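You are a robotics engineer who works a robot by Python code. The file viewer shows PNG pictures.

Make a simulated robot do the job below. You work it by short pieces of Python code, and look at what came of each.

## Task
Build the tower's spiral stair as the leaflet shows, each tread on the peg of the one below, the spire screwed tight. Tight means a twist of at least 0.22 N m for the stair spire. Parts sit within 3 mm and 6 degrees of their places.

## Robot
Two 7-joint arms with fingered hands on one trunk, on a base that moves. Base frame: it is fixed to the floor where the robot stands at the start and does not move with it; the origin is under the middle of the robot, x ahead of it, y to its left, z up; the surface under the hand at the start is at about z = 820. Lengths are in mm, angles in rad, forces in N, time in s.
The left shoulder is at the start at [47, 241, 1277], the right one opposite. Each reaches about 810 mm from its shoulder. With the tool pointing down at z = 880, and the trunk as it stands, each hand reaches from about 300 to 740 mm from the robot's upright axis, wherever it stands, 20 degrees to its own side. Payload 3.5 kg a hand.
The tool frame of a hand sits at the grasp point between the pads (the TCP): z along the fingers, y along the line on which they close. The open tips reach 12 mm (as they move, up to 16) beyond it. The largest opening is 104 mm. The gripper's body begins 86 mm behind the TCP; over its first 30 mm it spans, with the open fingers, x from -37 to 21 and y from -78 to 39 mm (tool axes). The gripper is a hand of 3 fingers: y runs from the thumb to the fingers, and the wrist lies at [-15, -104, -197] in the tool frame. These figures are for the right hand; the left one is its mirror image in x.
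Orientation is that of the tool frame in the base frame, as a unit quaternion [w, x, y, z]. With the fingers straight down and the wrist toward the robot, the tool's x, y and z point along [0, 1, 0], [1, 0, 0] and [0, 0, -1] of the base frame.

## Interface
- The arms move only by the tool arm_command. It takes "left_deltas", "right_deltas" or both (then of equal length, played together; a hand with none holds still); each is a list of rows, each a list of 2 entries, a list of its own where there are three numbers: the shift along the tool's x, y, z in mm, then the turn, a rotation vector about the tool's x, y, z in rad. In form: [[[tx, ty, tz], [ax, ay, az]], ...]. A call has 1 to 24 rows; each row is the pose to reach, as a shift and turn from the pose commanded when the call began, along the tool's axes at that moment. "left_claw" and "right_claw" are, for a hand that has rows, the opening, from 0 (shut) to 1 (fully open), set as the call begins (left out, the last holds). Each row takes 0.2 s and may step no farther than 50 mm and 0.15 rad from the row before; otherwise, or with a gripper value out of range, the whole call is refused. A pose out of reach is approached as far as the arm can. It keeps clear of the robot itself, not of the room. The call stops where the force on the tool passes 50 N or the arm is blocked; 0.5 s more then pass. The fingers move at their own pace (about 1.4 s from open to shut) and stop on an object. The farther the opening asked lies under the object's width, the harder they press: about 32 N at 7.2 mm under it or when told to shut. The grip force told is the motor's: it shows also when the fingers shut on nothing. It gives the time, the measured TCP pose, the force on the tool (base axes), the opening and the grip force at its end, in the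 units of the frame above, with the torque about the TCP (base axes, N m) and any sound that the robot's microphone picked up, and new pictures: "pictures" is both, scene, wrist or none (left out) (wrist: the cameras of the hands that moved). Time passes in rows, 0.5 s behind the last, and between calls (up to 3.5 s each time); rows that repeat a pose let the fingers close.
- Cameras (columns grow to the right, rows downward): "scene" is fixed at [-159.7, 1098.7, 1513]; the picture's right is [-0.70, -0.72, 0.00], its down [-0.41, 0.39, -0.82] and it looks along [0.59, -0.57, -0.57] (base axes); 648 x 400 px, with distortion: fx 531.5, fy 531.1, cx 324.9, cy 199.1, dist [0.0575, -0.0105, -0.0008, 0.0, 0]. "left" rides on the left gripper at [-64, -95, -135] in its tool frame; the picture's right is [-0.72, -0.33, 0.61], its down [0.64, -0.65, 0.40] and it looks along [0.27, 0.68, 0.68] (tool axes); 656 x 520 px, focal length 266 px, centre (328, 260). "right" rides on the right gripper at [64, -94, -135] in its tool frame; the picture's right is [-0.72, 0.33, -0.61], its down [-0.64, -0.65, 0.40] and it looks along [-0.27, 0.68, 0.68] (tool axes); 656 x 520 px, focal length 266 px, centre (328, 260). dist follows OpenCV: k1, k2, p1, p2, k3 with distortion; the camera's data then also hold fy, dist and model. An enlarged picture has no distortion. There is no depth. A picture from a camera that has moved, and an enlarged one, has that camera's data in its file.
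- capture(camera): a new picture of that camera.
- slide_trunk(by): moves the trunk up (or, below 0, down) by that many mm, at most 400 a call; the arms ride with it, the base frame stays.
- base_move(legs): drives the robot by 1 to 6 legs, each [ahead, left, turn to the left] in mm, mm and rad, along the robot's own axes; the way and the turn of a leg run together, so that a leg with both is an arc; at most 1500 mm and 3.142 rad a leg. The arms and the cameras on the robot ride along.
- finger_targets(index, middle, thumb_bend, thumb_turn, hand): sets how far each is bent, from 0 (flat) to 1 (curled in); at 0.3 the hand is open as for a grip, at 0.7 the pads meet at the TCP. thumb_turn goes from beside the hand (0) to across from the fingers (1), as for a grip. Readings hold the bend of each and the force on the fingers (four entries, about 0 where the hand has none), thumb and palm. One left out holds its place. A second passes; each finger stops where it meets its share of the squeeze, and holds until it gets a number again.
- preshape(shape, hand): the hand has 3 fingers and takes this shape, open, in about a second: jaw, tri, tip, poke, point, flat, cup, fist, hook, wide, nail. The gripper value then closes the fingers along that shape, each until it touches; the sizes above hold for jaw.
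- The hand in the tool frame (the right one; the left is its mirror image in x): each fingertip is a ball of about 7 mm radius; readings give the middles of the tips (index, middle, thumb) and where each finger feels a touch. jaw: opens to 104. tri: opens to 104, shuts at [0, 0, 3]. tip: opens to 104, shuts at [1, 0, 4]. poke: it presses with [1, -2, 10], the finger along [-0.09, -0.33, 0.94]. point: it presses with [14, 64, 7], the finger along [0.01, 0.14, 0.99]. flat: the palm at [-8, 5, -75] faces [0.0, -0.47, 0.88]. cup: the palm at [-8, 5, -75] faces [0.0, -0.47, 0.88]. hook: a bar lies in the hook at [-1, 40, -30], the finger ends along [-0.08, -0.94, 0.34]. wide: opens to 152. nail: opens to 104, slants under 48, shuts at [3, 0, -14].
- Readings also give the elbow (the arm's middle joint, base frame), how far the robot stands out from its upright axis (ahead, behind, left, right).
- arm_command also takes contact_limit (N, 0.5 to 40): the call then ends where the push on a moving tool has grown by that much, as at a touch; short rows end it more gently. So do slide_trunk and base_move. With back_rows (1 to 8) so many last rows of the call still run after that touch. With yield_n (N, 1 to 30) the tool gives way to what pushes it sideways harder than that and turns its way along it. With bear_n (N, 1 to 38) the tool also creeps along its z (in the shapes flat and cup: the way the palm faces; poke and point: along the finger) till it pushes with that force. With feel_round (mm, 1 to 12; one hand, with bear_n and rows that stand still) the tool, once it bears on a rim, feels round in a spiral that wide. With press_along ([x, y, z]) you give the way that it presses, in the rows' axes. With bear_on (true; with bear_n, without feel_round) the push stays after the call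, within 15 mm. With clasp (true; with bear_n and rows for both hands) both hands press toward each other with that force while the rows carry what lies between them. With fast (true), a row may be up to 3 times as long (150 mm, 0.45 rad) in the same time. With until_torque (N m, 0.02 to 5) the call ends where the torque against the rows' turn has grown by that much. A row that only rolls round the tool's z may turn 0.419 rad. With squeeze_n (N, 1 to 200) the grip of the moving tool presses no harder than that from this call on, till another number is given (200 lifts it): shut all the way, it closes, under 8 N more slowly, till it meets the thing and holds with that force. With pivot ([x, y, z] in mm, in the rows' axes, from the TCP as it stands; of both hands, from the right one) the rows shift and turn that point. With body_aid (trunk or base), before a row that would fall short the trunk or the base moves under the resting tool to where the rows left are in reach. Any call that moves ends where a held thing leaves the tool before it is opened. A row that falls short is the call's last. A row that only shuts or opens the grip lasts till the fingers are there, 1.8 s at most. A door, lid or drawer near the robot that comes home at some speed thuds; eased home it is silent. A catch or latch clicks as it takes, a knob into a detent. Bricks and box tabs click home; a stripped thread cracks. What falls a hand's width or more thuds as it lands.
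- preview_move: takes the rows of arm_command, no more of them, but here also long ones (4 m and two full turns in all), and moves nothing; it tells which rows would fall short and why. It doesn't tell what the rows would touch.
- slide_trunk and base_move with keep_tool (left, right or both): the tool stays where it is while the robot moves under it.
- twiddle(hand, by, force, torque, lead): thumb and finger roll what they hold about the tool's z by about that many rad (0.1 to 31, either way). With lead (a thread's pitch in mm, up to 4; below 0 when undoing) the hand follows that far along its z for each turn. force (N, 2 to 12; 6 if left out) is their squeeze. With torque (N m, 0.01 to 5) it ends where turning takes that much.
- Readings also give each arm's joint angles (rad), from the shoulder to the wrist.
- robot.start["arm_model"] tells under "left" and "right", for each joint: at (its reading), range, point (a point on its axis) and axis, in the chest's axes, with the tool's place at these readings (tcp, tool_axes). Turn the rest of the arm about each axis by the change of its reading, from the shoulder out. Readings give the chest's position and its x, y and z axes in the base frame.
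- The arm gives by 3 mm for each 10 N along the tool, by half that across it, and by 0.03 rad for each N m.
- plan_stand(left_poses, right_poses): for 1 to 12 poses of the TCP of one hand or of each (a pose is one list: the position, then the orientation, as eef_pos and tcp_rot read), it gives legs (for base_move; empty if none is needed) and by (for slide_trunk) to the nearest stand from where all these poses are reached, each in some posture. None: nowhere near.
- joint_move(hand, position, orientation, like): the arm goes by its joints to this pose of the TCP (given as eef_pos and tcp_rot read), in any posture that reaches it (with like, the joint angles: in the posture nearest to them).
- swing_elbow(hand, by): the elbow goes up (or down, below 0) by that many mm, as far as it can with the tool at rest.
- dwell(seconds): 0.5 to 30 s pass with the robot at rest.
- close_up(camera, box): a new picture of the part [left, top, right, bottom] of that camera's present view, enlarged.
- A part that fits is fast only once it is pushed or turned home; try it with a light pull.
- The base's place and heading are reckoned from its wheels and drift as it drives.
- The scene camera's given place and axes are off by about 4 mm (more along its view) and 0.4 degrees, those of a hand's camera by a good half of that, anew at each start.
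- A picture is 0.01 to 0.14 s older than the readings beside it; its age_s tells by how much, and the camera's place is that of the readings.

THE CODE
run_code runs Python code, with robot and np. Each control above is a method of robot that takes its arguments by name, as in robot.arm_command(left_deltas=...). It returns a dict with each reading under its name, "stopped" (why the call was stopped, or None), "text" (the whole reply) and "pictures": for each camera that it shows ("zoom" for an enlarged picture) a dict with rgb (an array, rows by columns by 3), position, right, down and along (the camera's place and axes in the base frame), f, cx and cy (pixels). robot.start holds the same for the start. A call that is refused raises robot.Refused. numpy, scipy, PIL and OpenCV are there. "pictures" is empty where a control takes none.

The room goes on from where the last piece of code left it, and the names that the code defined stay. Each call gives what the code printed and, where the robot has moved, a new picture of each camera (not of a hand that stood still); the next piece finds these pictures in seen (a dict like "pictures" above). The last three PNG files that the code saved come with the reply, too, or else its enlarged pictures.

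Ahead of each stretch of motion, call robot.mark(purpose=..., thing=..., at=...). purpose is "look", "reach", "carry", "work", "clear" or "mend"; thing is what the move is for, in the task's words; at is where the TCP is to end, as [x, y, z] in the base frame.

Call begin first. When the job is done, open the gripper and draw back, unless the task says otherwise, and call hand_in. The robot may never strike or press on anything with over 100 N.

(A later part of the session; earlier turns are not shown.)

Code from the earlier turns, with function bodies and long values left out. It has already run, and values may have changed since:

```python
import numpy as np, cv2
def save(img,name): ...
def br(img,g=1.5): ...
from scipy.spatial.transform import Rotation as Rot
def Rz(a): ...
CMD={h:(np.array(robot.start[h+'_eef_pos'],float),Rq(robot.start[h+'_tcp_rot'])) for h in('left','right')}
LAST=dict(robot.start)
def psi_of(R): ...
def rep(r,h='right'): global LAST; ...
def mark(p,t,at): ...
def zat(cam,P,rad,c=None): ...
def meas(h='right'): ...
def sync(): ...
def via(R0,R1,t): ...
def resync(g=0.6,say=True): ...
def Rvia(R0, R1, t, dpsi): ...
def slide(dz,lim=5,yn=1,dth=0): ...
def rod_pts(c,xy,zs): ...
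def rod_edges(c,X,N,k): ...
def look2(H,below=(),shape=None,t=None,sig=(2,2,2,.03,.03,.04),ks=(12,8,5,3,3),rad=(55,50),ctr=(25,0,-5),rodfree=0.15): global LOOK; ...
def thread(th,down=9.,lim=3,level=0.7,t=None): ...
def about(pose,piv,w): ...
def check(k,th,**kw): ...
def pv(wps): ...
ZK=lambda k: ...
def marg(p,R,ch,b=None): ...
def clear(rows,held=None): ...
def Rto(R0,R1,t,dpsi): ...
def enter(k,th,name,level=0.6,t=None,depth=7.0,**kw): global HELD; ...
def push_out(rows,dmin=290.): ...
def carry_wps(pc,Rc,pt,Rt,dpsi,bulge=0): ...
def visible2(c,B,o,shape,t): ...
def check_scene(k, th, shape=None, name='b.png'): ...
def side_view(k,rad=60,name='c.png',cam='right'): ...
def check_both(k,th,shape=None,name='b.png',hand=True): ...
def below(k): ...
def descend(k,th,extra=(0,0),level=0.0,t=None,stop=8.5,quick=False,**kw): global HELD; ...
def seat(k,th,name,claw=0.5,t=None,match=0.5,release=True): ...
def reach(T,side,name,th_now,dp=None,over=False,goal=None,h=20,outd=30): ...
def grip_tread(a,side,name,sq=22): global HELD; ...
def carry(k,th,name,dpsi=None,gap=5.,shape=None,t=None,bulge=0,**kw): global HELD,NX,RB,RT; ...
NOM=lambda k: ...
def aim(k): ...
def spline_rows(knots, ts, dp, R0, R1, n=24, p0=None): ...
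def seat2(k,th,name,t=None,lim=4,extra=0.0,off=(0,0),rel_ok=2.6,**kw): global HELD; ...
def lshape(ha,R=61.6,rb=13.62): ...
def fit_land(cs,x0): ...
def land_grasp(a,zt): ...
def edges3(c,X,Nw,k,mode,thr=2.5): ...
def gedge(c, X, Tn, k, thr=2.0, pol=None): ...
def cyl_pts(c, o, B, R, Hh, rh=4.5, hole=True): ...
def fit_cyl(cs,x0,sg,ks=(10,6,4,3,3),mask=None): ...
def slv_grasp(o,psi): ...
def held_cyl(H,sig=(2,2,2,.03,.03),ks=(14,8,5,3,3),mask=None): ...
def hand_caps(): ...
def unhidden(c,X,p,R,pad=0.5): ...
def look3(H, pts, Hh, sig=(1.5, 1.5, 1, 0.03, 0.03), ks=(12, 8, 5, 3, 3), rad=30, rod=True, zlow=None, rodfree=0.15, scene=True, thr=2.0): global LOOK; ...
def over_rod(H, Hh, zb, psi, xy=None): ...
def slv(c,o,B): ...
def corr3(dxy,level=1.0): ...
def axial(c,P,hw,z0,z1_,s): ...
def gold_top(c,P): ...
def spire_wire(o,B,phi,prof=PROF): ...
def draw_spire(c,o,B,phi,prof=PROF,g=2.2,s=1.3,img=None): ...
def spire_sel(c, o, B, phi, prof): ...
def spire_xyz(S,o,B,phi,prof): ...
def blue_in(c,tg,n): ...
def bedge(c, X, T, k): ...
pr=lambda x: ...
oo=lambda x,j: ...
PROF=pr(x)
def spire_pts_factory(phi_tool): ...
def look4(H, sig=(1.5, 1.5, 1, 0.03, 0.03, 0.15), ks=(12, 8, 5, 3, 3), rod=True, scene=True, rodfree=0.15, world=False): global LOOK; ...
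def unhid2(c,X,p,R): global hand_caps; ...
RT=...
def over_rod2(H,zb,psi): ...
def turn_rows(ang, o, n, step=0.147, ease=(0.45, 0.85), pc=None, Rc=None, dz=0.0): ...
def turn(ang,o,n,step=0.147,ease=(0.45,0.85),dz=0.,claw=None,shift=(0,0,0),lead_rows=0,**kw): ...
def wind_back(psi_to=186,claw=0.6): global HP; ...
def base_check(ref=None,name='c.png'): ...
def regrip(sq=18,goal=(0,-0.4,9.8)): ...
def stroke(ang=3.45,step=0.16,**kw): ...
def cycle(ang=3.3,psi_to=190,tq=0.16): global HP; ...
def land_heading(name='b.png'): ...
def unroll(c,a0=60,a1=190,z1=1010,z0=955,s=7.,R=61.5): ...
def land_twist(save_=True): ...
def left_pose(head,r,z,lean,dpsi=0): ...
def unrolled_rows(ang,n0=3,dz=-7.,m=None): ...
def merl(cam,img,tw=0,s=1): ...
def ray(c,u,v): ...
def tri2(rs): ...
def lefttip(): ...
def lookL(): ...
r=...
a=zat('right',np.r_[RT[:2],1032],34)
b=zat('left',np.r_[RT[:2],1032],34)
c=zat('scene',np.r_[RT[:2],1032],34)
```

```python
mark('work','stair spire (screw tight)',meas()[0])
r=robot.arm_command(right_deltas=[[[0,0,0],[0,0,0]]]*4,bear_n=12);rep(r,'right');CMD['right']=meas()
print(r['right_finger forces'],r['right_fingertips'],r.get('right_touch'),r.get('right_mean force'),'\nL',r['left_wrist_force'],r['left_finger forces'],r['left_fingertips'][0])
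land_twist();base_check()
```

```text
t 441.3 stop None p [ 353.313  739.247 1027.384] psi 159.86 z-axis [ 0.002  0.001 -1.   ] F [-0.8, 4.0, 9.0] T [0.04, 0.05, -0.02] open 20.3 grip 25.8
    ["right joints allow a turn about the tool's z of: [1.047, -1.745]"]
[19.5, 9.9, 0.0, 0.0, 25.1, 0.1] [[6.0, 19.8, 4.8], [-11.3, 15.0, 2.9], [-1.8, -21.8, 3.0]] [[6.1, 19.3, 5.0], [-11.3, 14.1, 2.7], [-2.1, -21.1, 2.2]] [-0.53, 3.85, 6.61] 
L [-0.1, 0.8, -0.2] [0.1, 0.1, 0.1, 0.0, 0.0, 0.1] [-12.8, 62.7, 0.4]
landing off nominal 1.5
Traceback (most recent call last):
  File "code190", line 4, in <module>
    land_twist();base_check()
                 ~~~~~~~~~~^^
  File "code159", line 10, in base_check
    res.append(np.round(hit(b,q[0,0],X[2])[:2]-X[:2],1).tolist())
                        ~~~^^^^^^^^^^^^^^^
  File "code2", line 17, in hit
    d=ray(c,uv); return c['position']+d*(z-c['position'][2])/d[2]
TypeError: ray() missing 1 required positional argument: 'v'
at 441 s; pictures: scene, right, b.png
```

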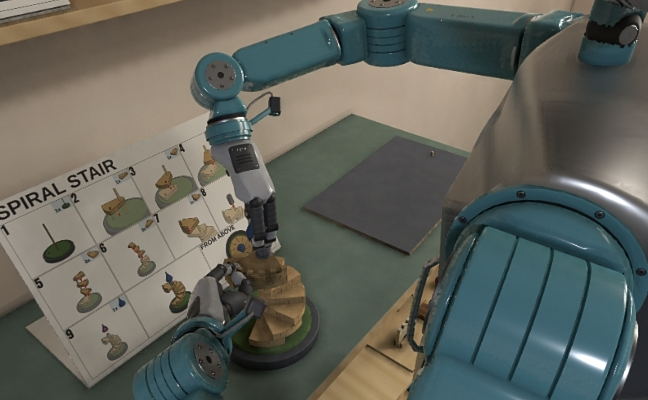

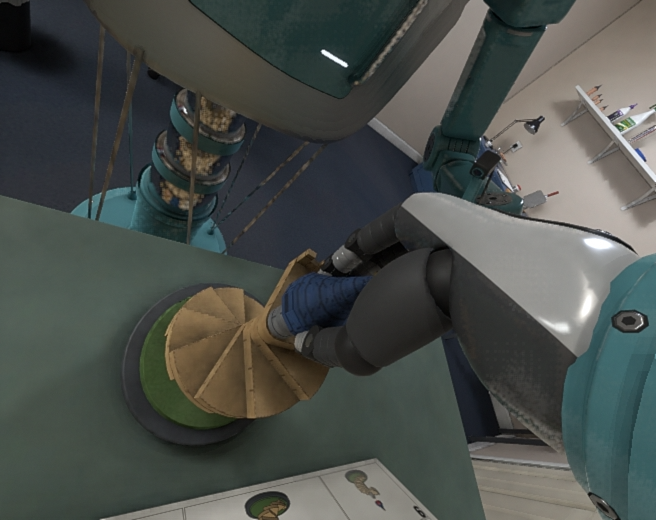

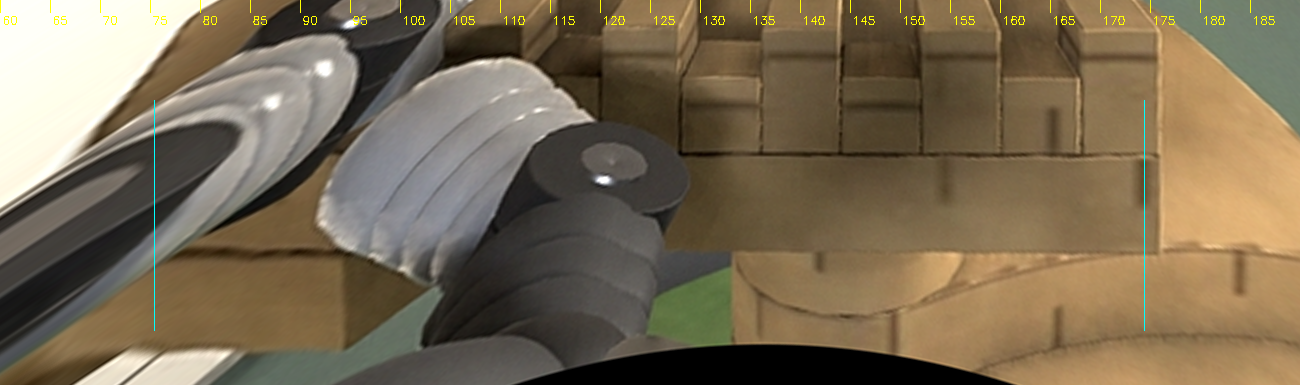

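```python
import linecache
ray3=ray
src=''.join(linecache.getlines('code2'))
i=src.find('def ray');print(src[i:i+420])
import re
j=re.search(r'\ndef ',src[i+5:]).start()+i+5
exec(src[i:j],globals())
def tri2(rs):
    A=sum(np.eye(3)-np.outer(d,d) for o,d in rs);b=sum((np.eye(3)-np.outer(d,d))@o for o,d in rs);X=np.linalg.solve(A,b)
    return X,[float(np.linalg.norm(np.cross(X-o,d))) for o,d in rs]
a=zat('right',np.r_[RT[:2],1032],34);b=zat('left',np.r_[RT[:2],1025],34);c=zat('scene',np.r_[RT[:2],1032],34)
save(np.hstack([br(a['rgb'],1.5),br(b['rgb'],1.6)]),'b.png');save(cv2.resize(br(c['rgb'],1.6),None,fx=1.6,fy=1.6),'a.png')
base_check()
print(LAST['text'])
```

```text
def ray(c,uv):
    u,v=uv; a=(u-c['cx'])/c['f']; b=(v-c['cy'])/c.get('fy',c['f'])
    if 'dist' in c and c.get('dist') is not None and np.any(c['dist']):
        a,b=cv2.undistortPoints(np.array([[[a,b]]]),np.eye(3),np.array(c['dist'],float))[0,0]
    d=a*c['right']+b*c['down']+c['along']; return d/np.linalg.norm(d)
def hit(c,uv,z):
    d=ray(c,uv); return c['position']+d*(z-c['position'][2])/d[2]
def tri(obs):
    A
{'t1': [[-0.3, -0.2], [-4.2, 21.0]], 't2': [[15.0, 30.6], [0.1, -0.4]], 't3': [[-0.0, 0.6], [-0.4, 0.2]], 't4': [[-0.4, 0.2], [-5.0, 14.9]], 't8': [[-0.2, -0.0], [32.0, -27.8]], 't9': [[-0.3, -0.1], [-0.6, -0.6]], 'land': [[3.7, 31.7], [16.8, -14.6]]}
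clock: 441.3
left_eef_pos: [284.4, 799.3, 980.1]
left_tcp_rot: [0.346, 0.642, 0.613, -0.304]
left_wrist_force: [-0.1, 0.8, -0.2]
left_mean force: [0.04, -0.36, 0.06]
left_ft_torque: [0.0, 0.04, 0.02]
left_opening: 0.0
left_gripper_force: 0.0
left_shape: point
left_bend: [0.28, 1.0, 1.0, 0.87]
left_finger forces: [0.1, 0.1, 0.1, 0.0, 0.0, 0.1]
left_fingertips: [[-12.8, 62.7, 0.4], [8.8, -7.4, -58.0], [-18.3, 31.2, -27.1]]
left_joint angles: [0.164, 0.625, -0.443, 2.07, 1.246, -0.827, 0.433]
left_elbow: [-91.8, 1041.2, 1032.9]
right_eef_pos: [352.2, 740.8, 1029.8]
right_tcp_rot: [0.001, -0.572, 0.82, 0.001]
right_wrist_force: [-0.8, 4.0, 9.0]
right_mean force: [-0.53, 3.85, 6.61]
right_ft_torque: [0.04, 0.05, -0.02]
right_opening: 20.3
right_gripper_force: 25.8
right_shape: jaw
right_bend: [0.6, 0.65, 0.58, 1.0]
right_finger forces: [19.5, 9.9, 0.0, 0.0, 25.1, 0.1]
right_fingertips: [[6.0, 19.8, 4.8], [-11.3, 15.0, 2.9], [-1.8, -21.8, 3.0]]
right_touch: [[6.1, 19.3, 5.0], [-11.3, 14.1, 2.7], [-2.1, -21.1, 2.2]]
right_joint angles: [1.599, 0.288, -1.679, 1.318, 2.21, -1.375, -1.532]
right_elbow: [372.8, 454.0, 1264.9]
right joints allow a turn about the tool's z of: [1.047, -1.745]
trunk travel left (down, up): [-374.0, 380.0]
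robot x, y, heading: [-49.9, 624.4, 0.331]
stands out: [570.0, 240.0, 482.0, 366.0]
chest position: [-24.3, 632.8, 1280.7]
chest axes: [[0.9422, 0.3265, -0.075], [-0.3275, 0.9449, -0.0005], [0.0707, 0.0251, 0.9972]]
at 441 s; pictures: b.png, a.png, c.png
```

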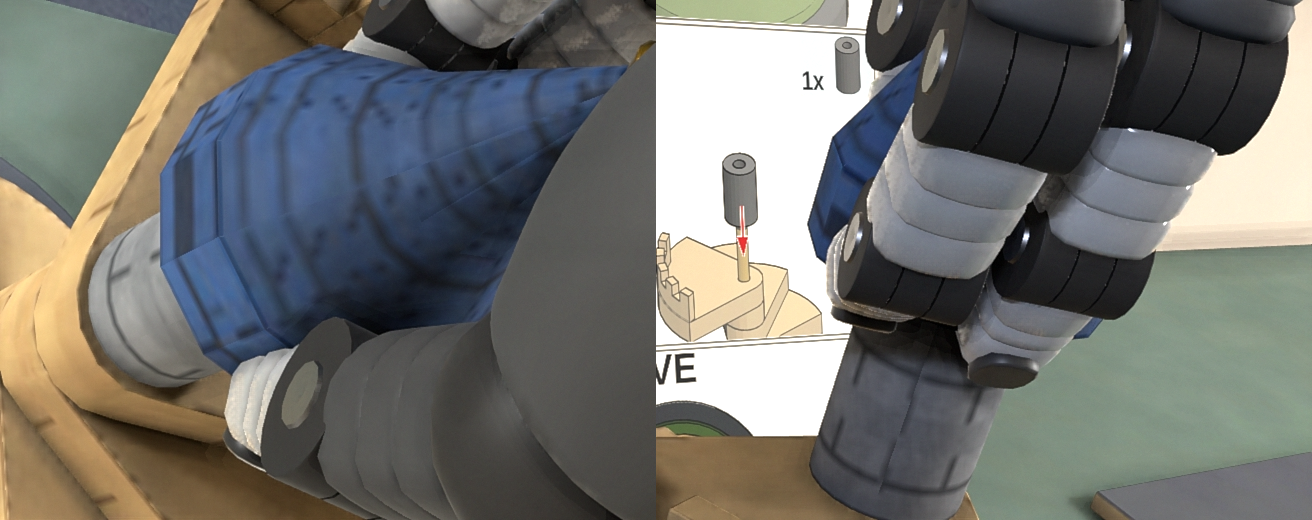

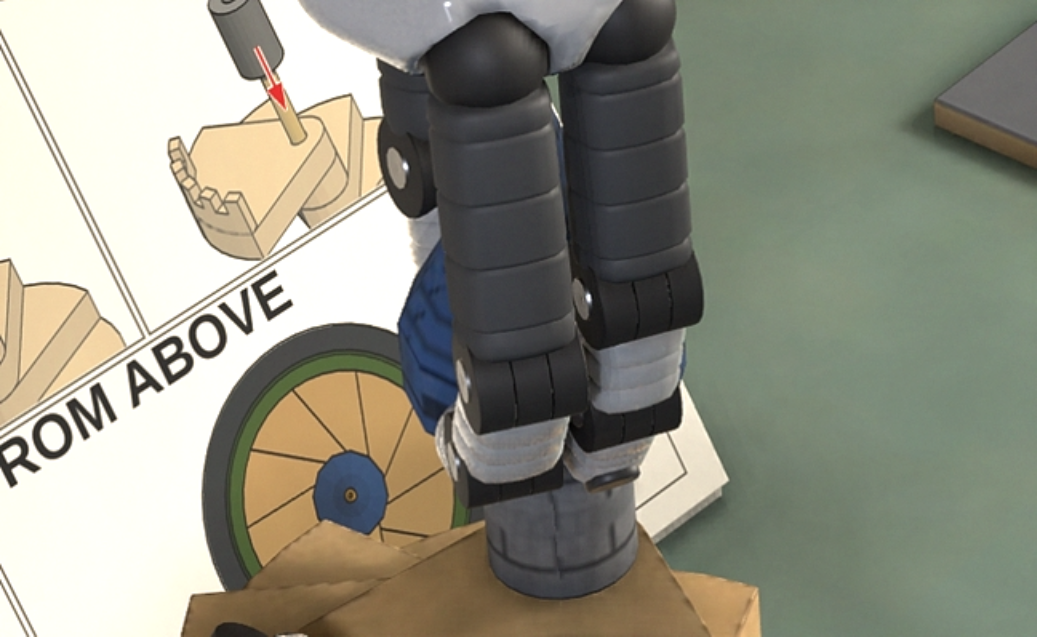

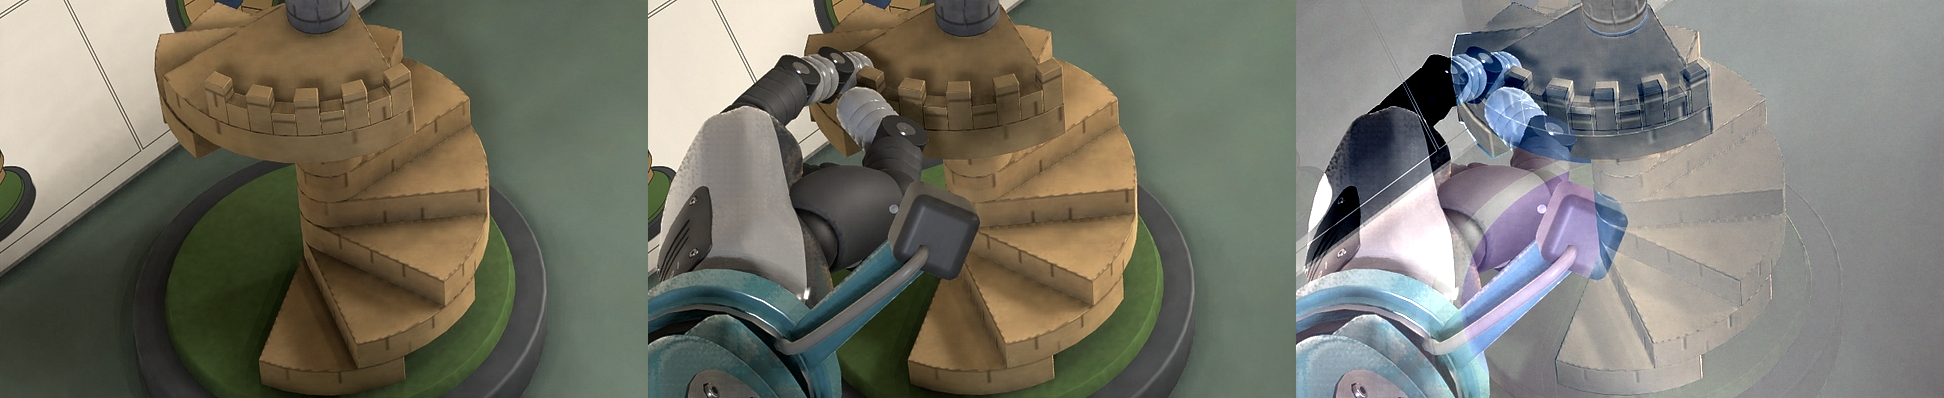

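```python
o_=LOOK['o'].copy();B_=LOOK['B'].copy()
p,R=meas();H1=look4((R.T@(o_-p),R.T@B_),sig=(2,2,2,.006,.006,.1),ks=(16,10,6,4,3),scene=False)
print(LOOK['pt'],LOOK['o'],p)
H2=look4((R.T@(o_-p),R.T@B_),sig=(2,2,2,.006,.006,.1),ks=(16,10,6,4,3),scene=True)
print(LOOK['pt'],LOOK['o'],p)
```

```text
in hand [ 2.349 -1.091  4.616] cam [ 1.39  -0.805 -0.124] rod [-0.042 -0.02  -0.795  0.045] n [47, 28, 32, 22] med 0.09
BOTTOM-rod [-0.664  0.621] sd [0.52  0.453 0.905] bottom z 1024.07 tilt [ 0.038 -0.134] phase 25.2 axis at tips [  2.373  -1.174 -34.384]
[ 352.573  739.992 1028.684] [ 352.793  737.416 1024.065] [ 353.313  739.247 1027.384]
in hand [ 2.409 -1.19   4.424] cam [ 1.345 -0.886 -0.107] rod [-0.046 -0.028 -0.818  0.046] n [49, 19, 28, 32, 22] med 0.11
BOTTOM-rod [-0.641  0.509] sd [0.242 0.168 0.21 ] bottom z 1024.26 tilt [ 0.067 -0.119] phase 25.2 axis at tips [  2.405  -1.29  -34.576]
[ 352.519  739.962 1028.686] [ 352.812  737.296 1024.259] [ 353.313  739.247 1027.384]
at 441 s; pictures: a.png
```

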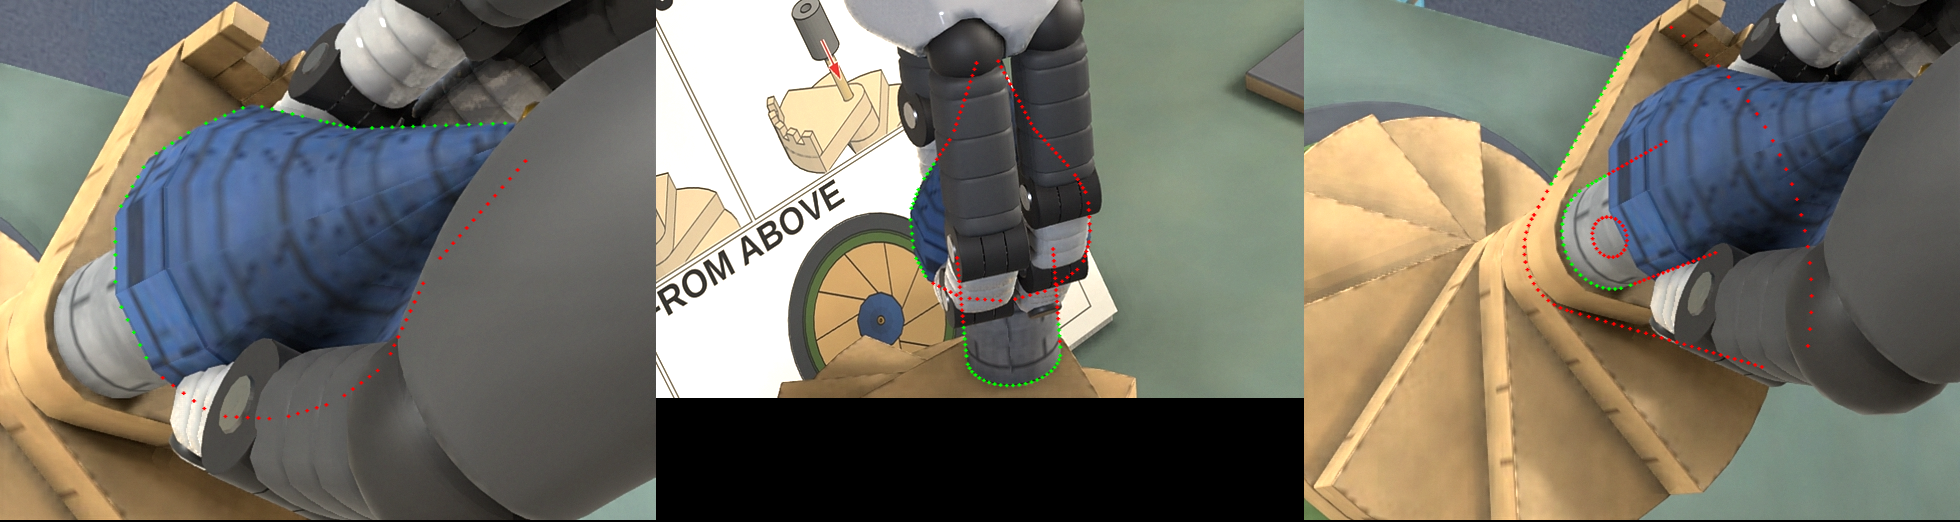

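```python
def tighten(ang,c,corr=(0,0,0),step=0.11,**kw):
    p,R=meas();m=min(24,int(np.ceil(ang/step+1.2)));w=np.ones(m)
    if m>3: w[[0,-1]]=0.5
    c=np.r_[c[:2],0];cr=R.T@np.array(corr,float)
    d=[[[float(v) for v in c-Rz(ang*t)@c+cr*min(1,(k+1)/3)],[0,0,float(ang*t)]] for k,t in enumerate(np.cumsum(w)/w.sum())]
    t_=robot.preview_move(right_deltas=d)['text']
    if not t_.startswith('every row'): print('PREVIEW',t_);return None
    r=robot.arm_command(right_deltas=d,**kw);rep(r,'right');CMD['right']=meas()
    print(r['right_finger forces'],r['right_fingertips'],r.get('right_touch'),'\nL',r['left_wrist_force'],r['left_finger forces'],r['left_fingertips'][0]);return r
PH0=(psi_of(LOOK['Rt']),LOOK['B'].copy())
mark('work','stair spire (screw tight)',meas()[0])
r=tighten(1.3,H2[0],corr=(0.1,0.8,0),until_torque=0.27)
land_twist()
p,R=meas();H3=look4((H2[0],H2[1]),sig=(1.5,1.5,1.5,.006,.006,.1),ks=(10,6,4,3),scene=True)
print('slip in hand (deg)',np.degrees(Rot.from_matrix(H2[1].T@H3[1]).as_rotvec()))
```

```text
t 445.2 stop None p [ 356.015  740.275 1027.683] psi 85.70 z-axis [ 0.003  0.016 -1.   ] F [0.3, 1.5, 4.8] T [-0.07, 0.02, 0.09] open 17.9 grip 25.6
    ["right joints allow a turn about the tool's z of: [2.618, 0.0]"]
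[0.0, 0.0, 0.0, 0.0, 0.1, 0.0] [[2.8, 18.7, 4.2], [-12.0, 14.5, 3.6], [-1.6, -23.9, 2.7]] None 
L [0.8, -0.2, -0.3] [0.1, 0.0, 0.0, 0.1, 0.1, 0.0] [-13.0, 64.5, -1.1]
landing off nominal -1.9
in hand [ 2.873 -3.335  3.752] cam [ 0.438 -0.151 -0.115] rod [-0.029  0.027 -1.252  0.342] n [49, 65, 28, 43, 0] med 0.12
BOTTOM-rod [-0.753  0.468] sd [0.246 0.205 0.194] bottom z 1024.05 tilt [ 0.05  -0.051] phase 12.7 axis at tips [  2.856  -2.767 -35.244]
slip in hand (deg) [-0.938  0.292  1.538]
at 445 s; pictures: scene, right, b.png, a.png
```

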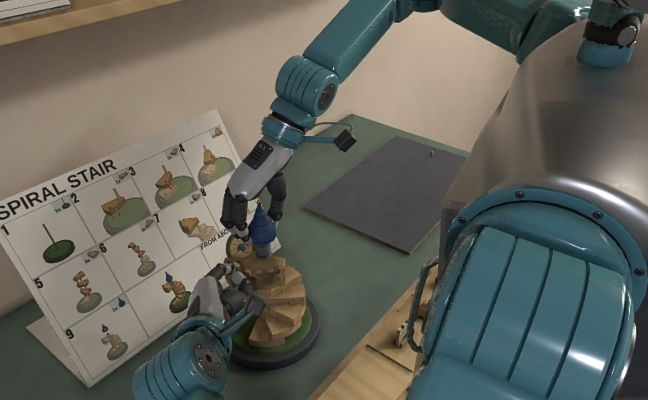

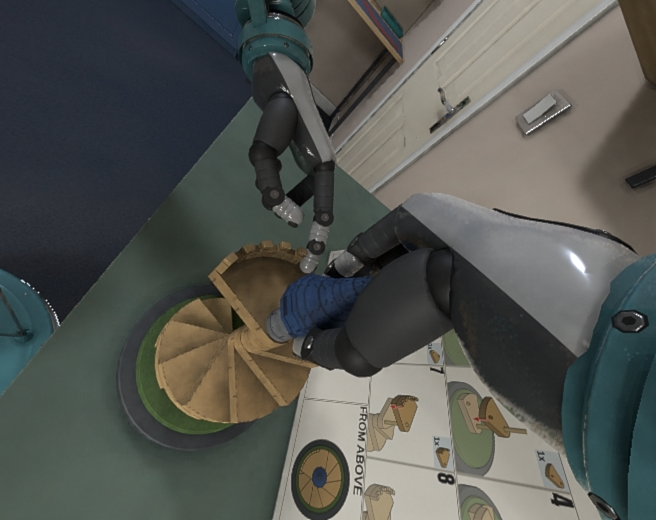

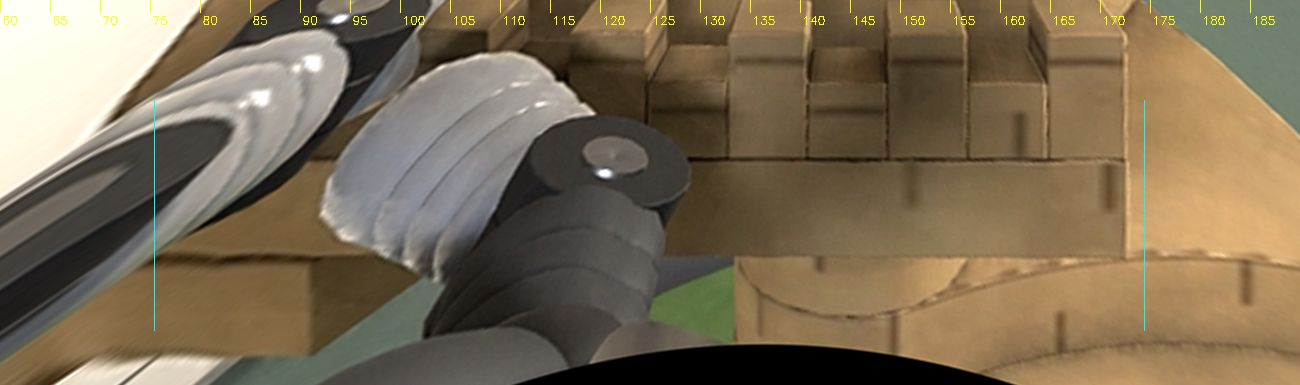

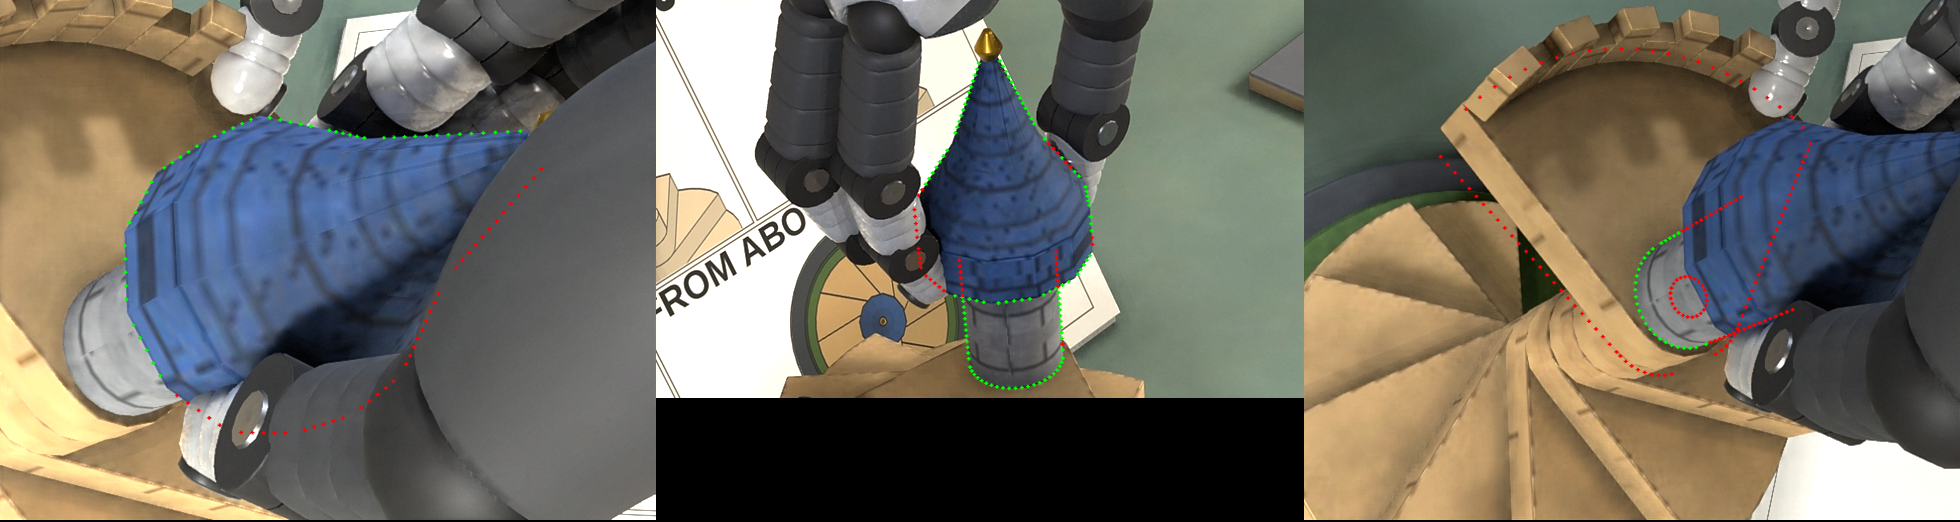

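```python
r=robot.dwell(seconds=0.5);rep(r,'right');print(r['text'])
land_twist()
a=zat('right',np.r_[RT[:2],1028],30);b=zat('left',np.r_[RT[:2],1022],34);c=zat('scene',np.r_[RT[:2],1032],34)
save(np.hstack([br(a['rgb'],1.5),br(b['rgb'],1.6)]),'c.png');save(cv2.resize(br(c['rgb'],1.6),None,fx=1.6,fy=1.6),'a.png')
```

```text
t 445.7 stop None p [ 356.044  740.21  1027.754] psi 85.66 z-axis [ 0.002  0.016 -1.   ] F [-0.2, 1.3, 6.0] T [0.2, 0.09, 0.17] open 17.9 grip 26.4
clock: 445.7
left_eef_pos: [284.2, 799.0, 980.7]
left_tcp_rot: [0.344, 0.642, 0.614, -0.304]
left_wrist_force: [2.0, -0.9, -1.7]
left_mean force: [2.25, -1.02, -1.22]
left_ft_torque: [0.03, 0.1, -0.06]
left_opening: 0.0
left_gripper_force: 0.1
left_shape: point
left_bend: [0.27, 1.0, 1.0, 0.87]
left_finger forces: [0.1, 0.0, 0.0, 0.1, 0.1, 0.0]
left_fingertips: [[-13.0, 64.5, -1.1], [8.8, -7.4, -58.0], [-18.3, 31.2, -27.1]]
left_joint angles: [0.169, 0.625, -0.443, 2.072, 1.243, -0.833, 0.44]
left_elbow: [-94.1, 1037.4, 1029.4]
right_eef_pos: [357.6, 739.6, 1028.1]
right_tcp_rot: [0.001, 0.037, 0.999, 0.008]
right_wrist_force: [-0.2, 1.3, 6.0]
right_mean force: [-0.01, 1.44, 6.57]
right_ft_torque: [0.2, 0.09, 0.17]
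right_opening: 17.9
right_gripper_force: 26.4
right_shape: jaw
right_bend: [0.6, 0.66, 0.58, 1.0]
right_finger forces: [17.1, 4.0, 0.1, 0.0, 23.1, 0.1]
right_fingertips: [[2.8, 18.7, 4.2], [-12.0, 14.5, 3.6], [-1.6, -23.9, 2.7]]
right_touch: [[3.1, 18.6, 5.2], [-10.0, 12.6, 3.2], [-1.9, -22.4, 4.4]]
right_joint angles: [1.904, 0.536, -2.066, 1.974, 1.382, -0.518, 0.389]
right_elbow: [366.7, 376.0, 1334.1]
trunk travel left (down, up): [-374.0, 380.0]
robot x, y, heading: [-49.9, 624.3, 0.331]
stands out: [464.0, 240.0, 481.0, 443.0]
chest position: [-24.4, 631.4, 1279.9]
chest axes: [[0.9422, 0.3265, -0.0759], [-0.3274, 0.9449, 0.0], [0.0717, 0.0248, 0.9971]]
landing off nominal -1.9
at 446 s; pictures: scene, b.png, c.png, a.png
```

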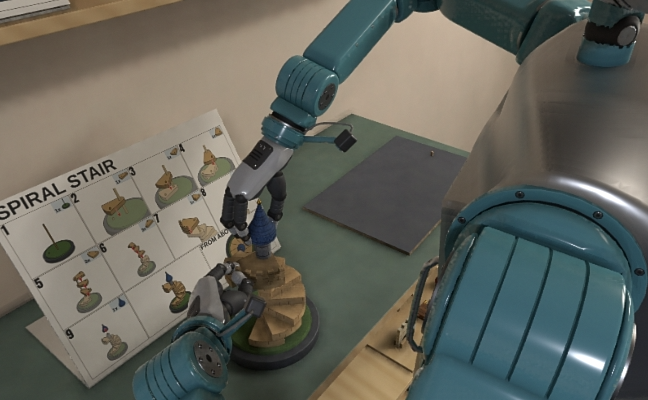

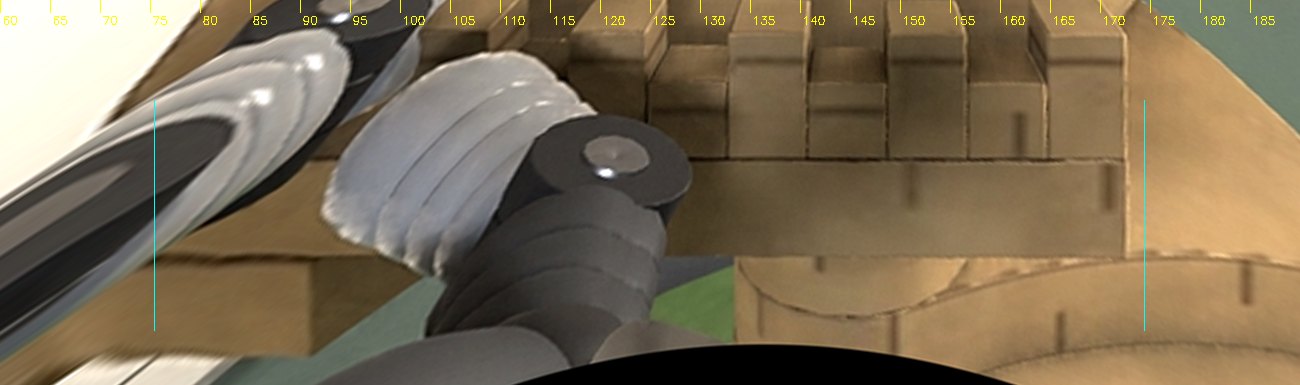

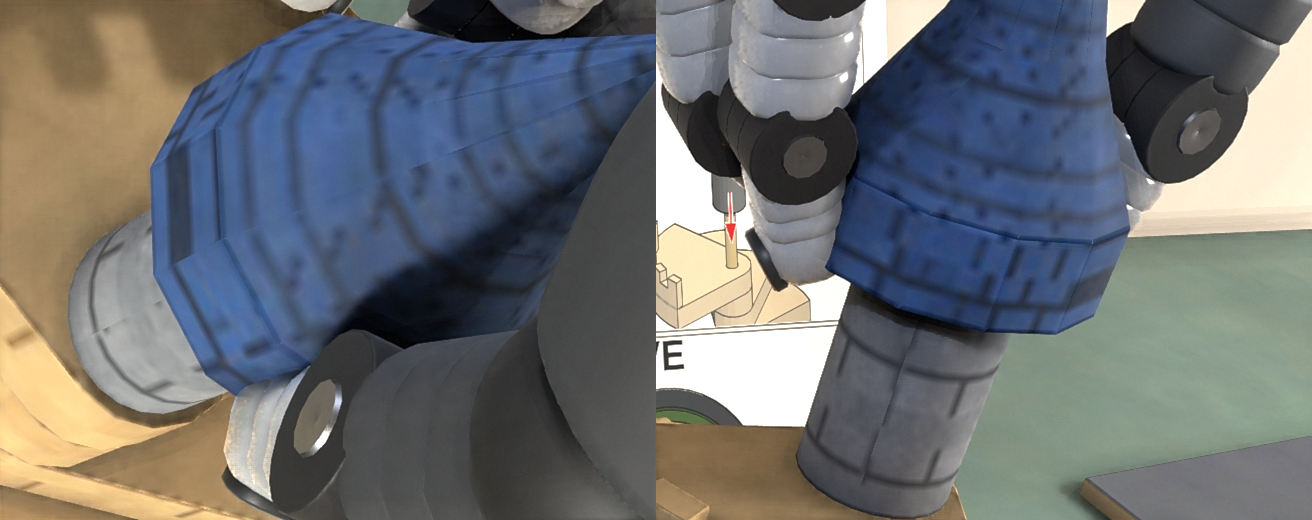

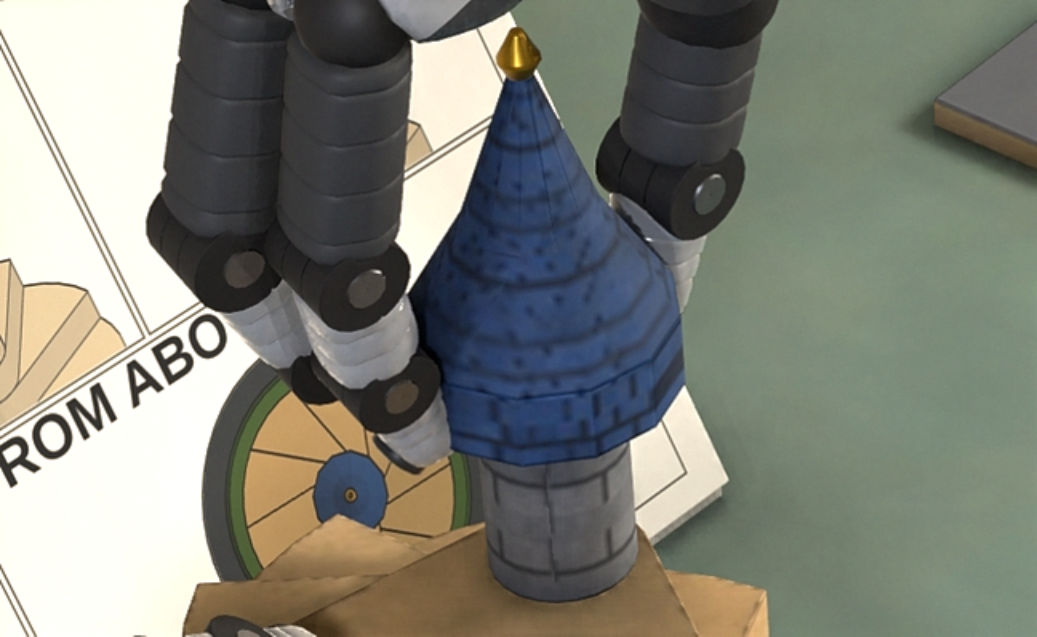

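```python
r=tighten(1.15,np.array([2.9,-3.2,0]),corr=(0,0.2,0),step=0.09,until_torque=0.16)
print(r['text'] if r['stopped'] else '')
land_twist()
p,R=meas();H4=look4((H3[0],H3[1]),sig=(1.5,1.5,1.5,.006,.006,.1),ks=(10,6,4,3),scene=True)
print('slip in hand (deg)',np.degrees(Rot.from_matrix(H3[1].T@H4[1]).as_rotvec()))
base_check()
```

```text
t 447.8 stop stopped in row 5 (right hand): the torque grew by the amount asked; the commanded pose is now the measured one p [ 358.732  739.976 1029.922] psi 70.05 z-axis [ 0.004  0.017 -1.   ] F [0.5, 0.0, 5.3] T [0.12, 0.06, 0.1] open 17.9 grip 26.3
    ["right joints allow a turn about the tool's z of: [2.443, -0.175]", 'stopped in row 5 (right hand): the torque grew by the amount asked; the commanded pose is now the measured one']
[16.1, 3.2, 0.0, 0.0, 23.6, 0.0] [[3.1, 18.0, 5.1], [-12.2, 13.4, 3.8], [-0.9, -25.1, 2.7]] [[3.0, 17.4, 5.0], [-10.5, 11.7, 2.7], [-1.1, -23.8, 2.7]] 
L [2.5, -1.2, -1.7] [0.2, 0.0, 0.1, 0.0, 0.0, 0.0] [-13.0, 64.5, -1.1]
clock: 447.8
left_eef_pos: [284.4, 798.2, 980.7]
left_tcp_rot: [0.344, 0.642, 0.614, -0.304]
left_wrist_force: [2.5, -1.2, -1.7]
left_ft_torque: [0.02, 0.09, -0.04]
left_opening: 0.0
left_gripper_force: 0.1
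left_shape: point
left_bend: [0.27, 1.0, 1.0, 0.87]
left_finger forces: [0.2, 0.0, 0.1, 0.0, 0.0, 0.0]
left_fingertips: [[-13.0, 64.5, -1.1], [8.8, -7.4, -58.0], [-18.3, 31.2, -27.1]]
left_joint angles: [0.169, 0.623, -0.445, 2.072, 1.243, -0.833, 0.44]
left_elbow: [-94.1, 1037.4, 1029.4]
right_eef_pos: [359.0, 738.8, 1029.1]
right_tcp_rot: [0.0, 0.173, 0.985, 0.009]
right_wrist_force: [0.5, 0.0, 5.3]
right_ft_torque: [0.12, 0.06, 0.1]
right_opening: 17.9
right_gripper_force: 26.3
right_shape: jaw
right_bend: [0.6, 0.67, 0.57, 1.0]
right_finger forces: [16.1, 3.2, 0.0, 0.0, 23.6, 0.0]
right_fingertips: [[3.1, 18.0, 5.1], [-12.2, 13.4, 3.8], [-0.9, -25.1, 2.7]]
right_touch: [[3.0, 17.4, 5.0], [-10.5, 11.7, 2.7], [-1.1, -23.8, 2.7]]
right_joint angles: [1.862, 0.543, -2.005, 2.066, 1.03, -0.705, 0.927]
right_elbow: [367.8, 374.8, 1326.1]
right joints allow a turn about the tool's z of: [2.443, -0.175]
trunk travel left (down, up): [-374.0, 380.0]
robot x, y, heading: [-49.9, 624.3, 0.331]
stands out: [473.0, 240.0, 481.0, 443.0]
chest position: [-24.3, 631.1, 1280.1]
chest axes: [[0.9422, 0.3264, -0.0758], [-0.3274, 0.9449, 0.0002], [0.0717, 0.0246, 0.9971]]
stopped in row 5 (right hand): the torque grew by the amount asked; the commanded pose is now the measured one
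landing off nominal -2.0
in hand [ 3.588 -4.225  5.226] cam [-1.287  0.369 -0.037] rod [-0.028  0.023 -1.048  0.121] n [47, 80, 27, 31, 1] med 0.14
BOTTOM-rod [-0.499  0.226] sd [0.289 0.207 0.231] bottom z 1023.72 tilt [0.088 0.042] phase 25.7 axis at tips [  3.636  -3.492 -33.767]
slip in hand (deg) [-0.26  -0.023 -1.291]
{'t1': [[-0.0, 0.0], [-4.7, 20.6]], 't2': [[15.2, 30.8], [-0.6, 0.6]], 't3': [[-0.3, 1.8], [-1.8, 1.1]], 't4': [[-1.7, 1.1], [-7.6, 21.2]], 't8': [[-0.2, -2.4], [34.5, -28.9]], 't9': [[1.4, -1.2], [3.8, -0.8]], 'land': [[4.9, 30.4], [15.3, -9.1]]}
at 448 s; pictures: scene, right, b.png, a.png, c.png
```

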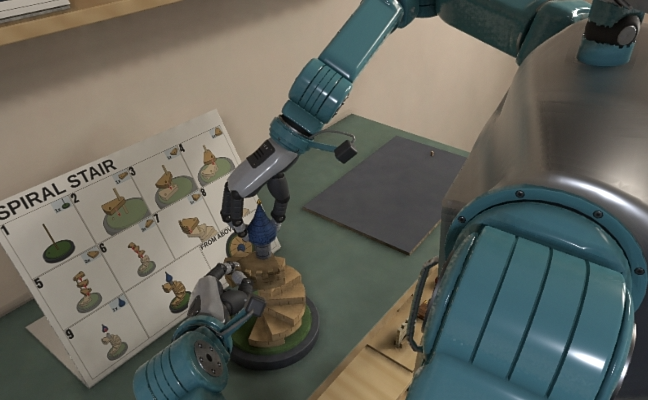

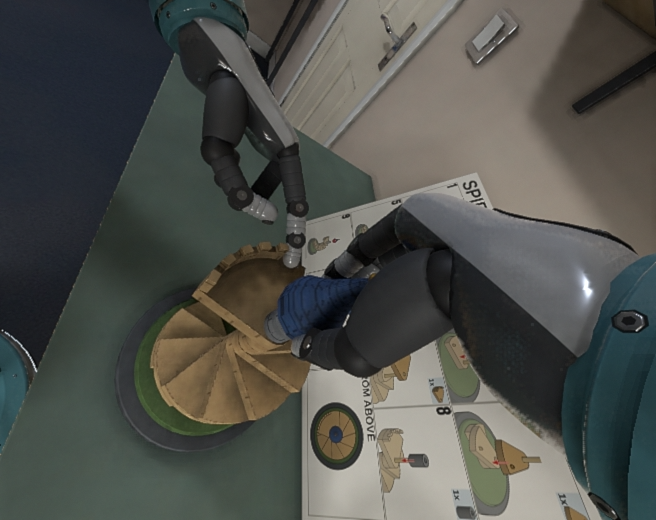

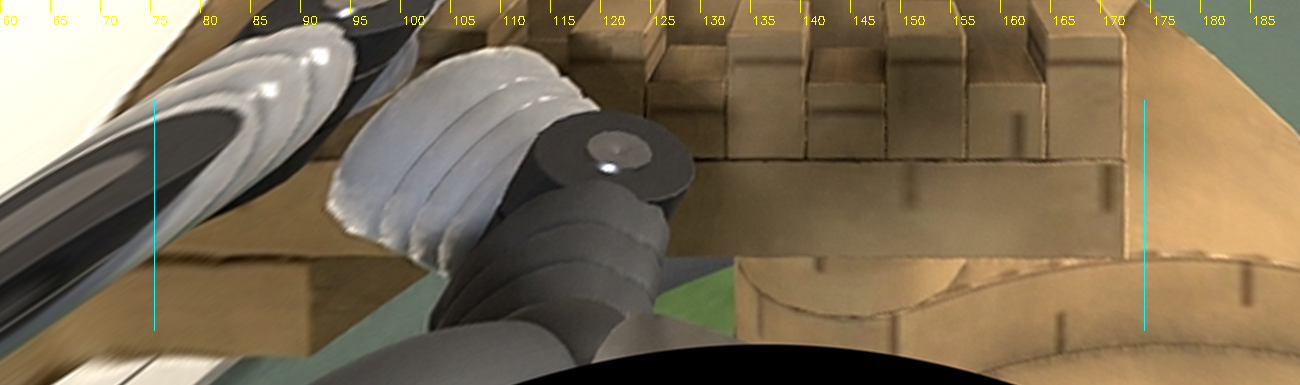

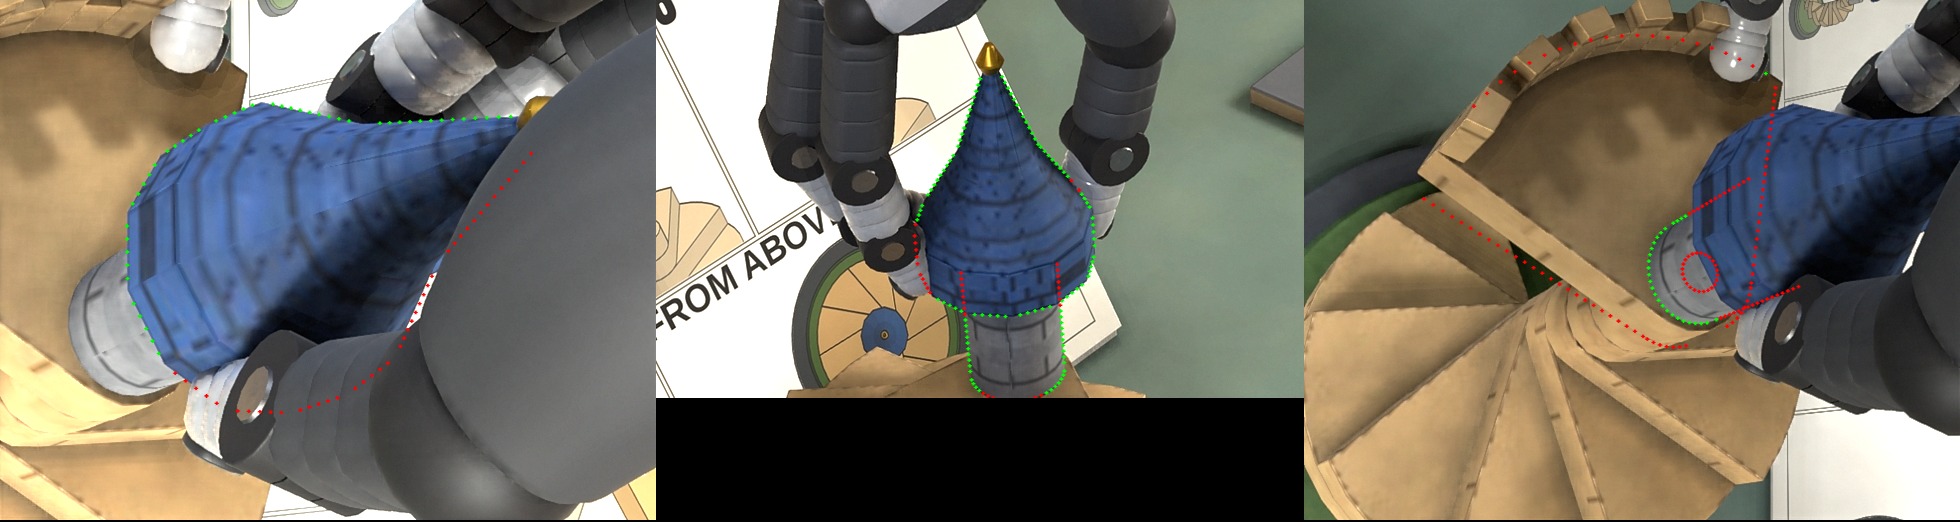

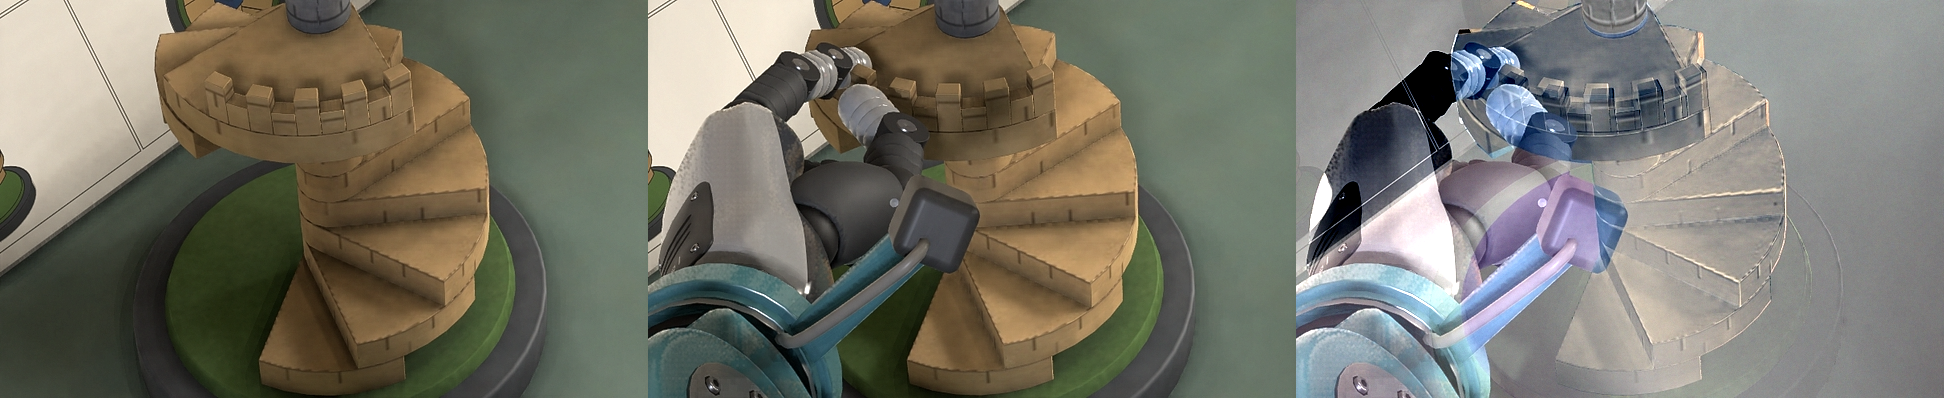

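```python
r=tighten(0.9,np.array([3.6,-4.1,0]),corr=(0,0,-0.6),step=0.06,until_torque=0.23)
land_twist()
p,R=meas();H5=look4((H4[0],H4[1]),sig=(1.5,1.5,1.5,.006,.006,.1),ks=(10,6,4,3),scene=True)
print('slip in hand (deg)',np.degrees(Rot.from_matrix(H4[1].T@H5[1]).as_rotvec()))
base_check()
```

```text
t 452.5 stop None p [ 358.419  734.321 1027.802] psi 18.84 z-axis [ 0.005  0.023 -1.   ] F [-1.4, 0.3, 6.3] T [0.19, -0.09, 0.23] open 17.8 grip 26.4
    ["right joints allow a turn about the tool's z of: [1.571, -1.047]"]
[16.2, 2.6, 0.1, 0.0, 24.1, 0.1] [[3.0, 16.4, 5.3], [-11.3, 12.0, 2.6], [-2.4, -26.0, 3.3]] [[3.1, 15.5, 4.8], [-9.8, 10.4, 2.7], [-2.9, -25.1, 3.3]] 
L [1.5, -0.3, -0.1] [0.2, 0.0, 0.1, 0.0, 0.1, 0.0] [-13.0, 64.5, -1.1]
landing off nominal -3.3
in hand [ 2.872 -5.143  4.963] cam [-0.316 -1.635 -0.644] rod [-0.029  0.028 -1.415  0.416] n [50, 62, 27, 43, 0] med 0.14
BOTTOM-rod [-0.814  0.458] sd [0.373 0.25  0.343] bottom z 1023.71 tilt [ 0.507 -0.336] phase 8.6 axis at tips [  3.381  -4.414 -34.027]
slip in hand (deg) [-0.199 -0.647  4.018]
{'t1': [[0.6, 0.5], [-5.5, 19.5]], 't2': [[15.9, 31.3], [-1.1, 1.6]], 't3': [[-0.6, 2.9], [-2.9, 2.1]], 't4': [[-2.8, 2.1], [-7.7, 23.3]], 't8': [[14.2, -13.3], [35.4, -29.3]], 't9': [[2.3, -1.3], [5.1, -0.8]], 'land': [[4.5, 31.1], [14.9, -7.5]]}
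at 453 s; pictures: scene, right, b.png, a.png, c.png
```

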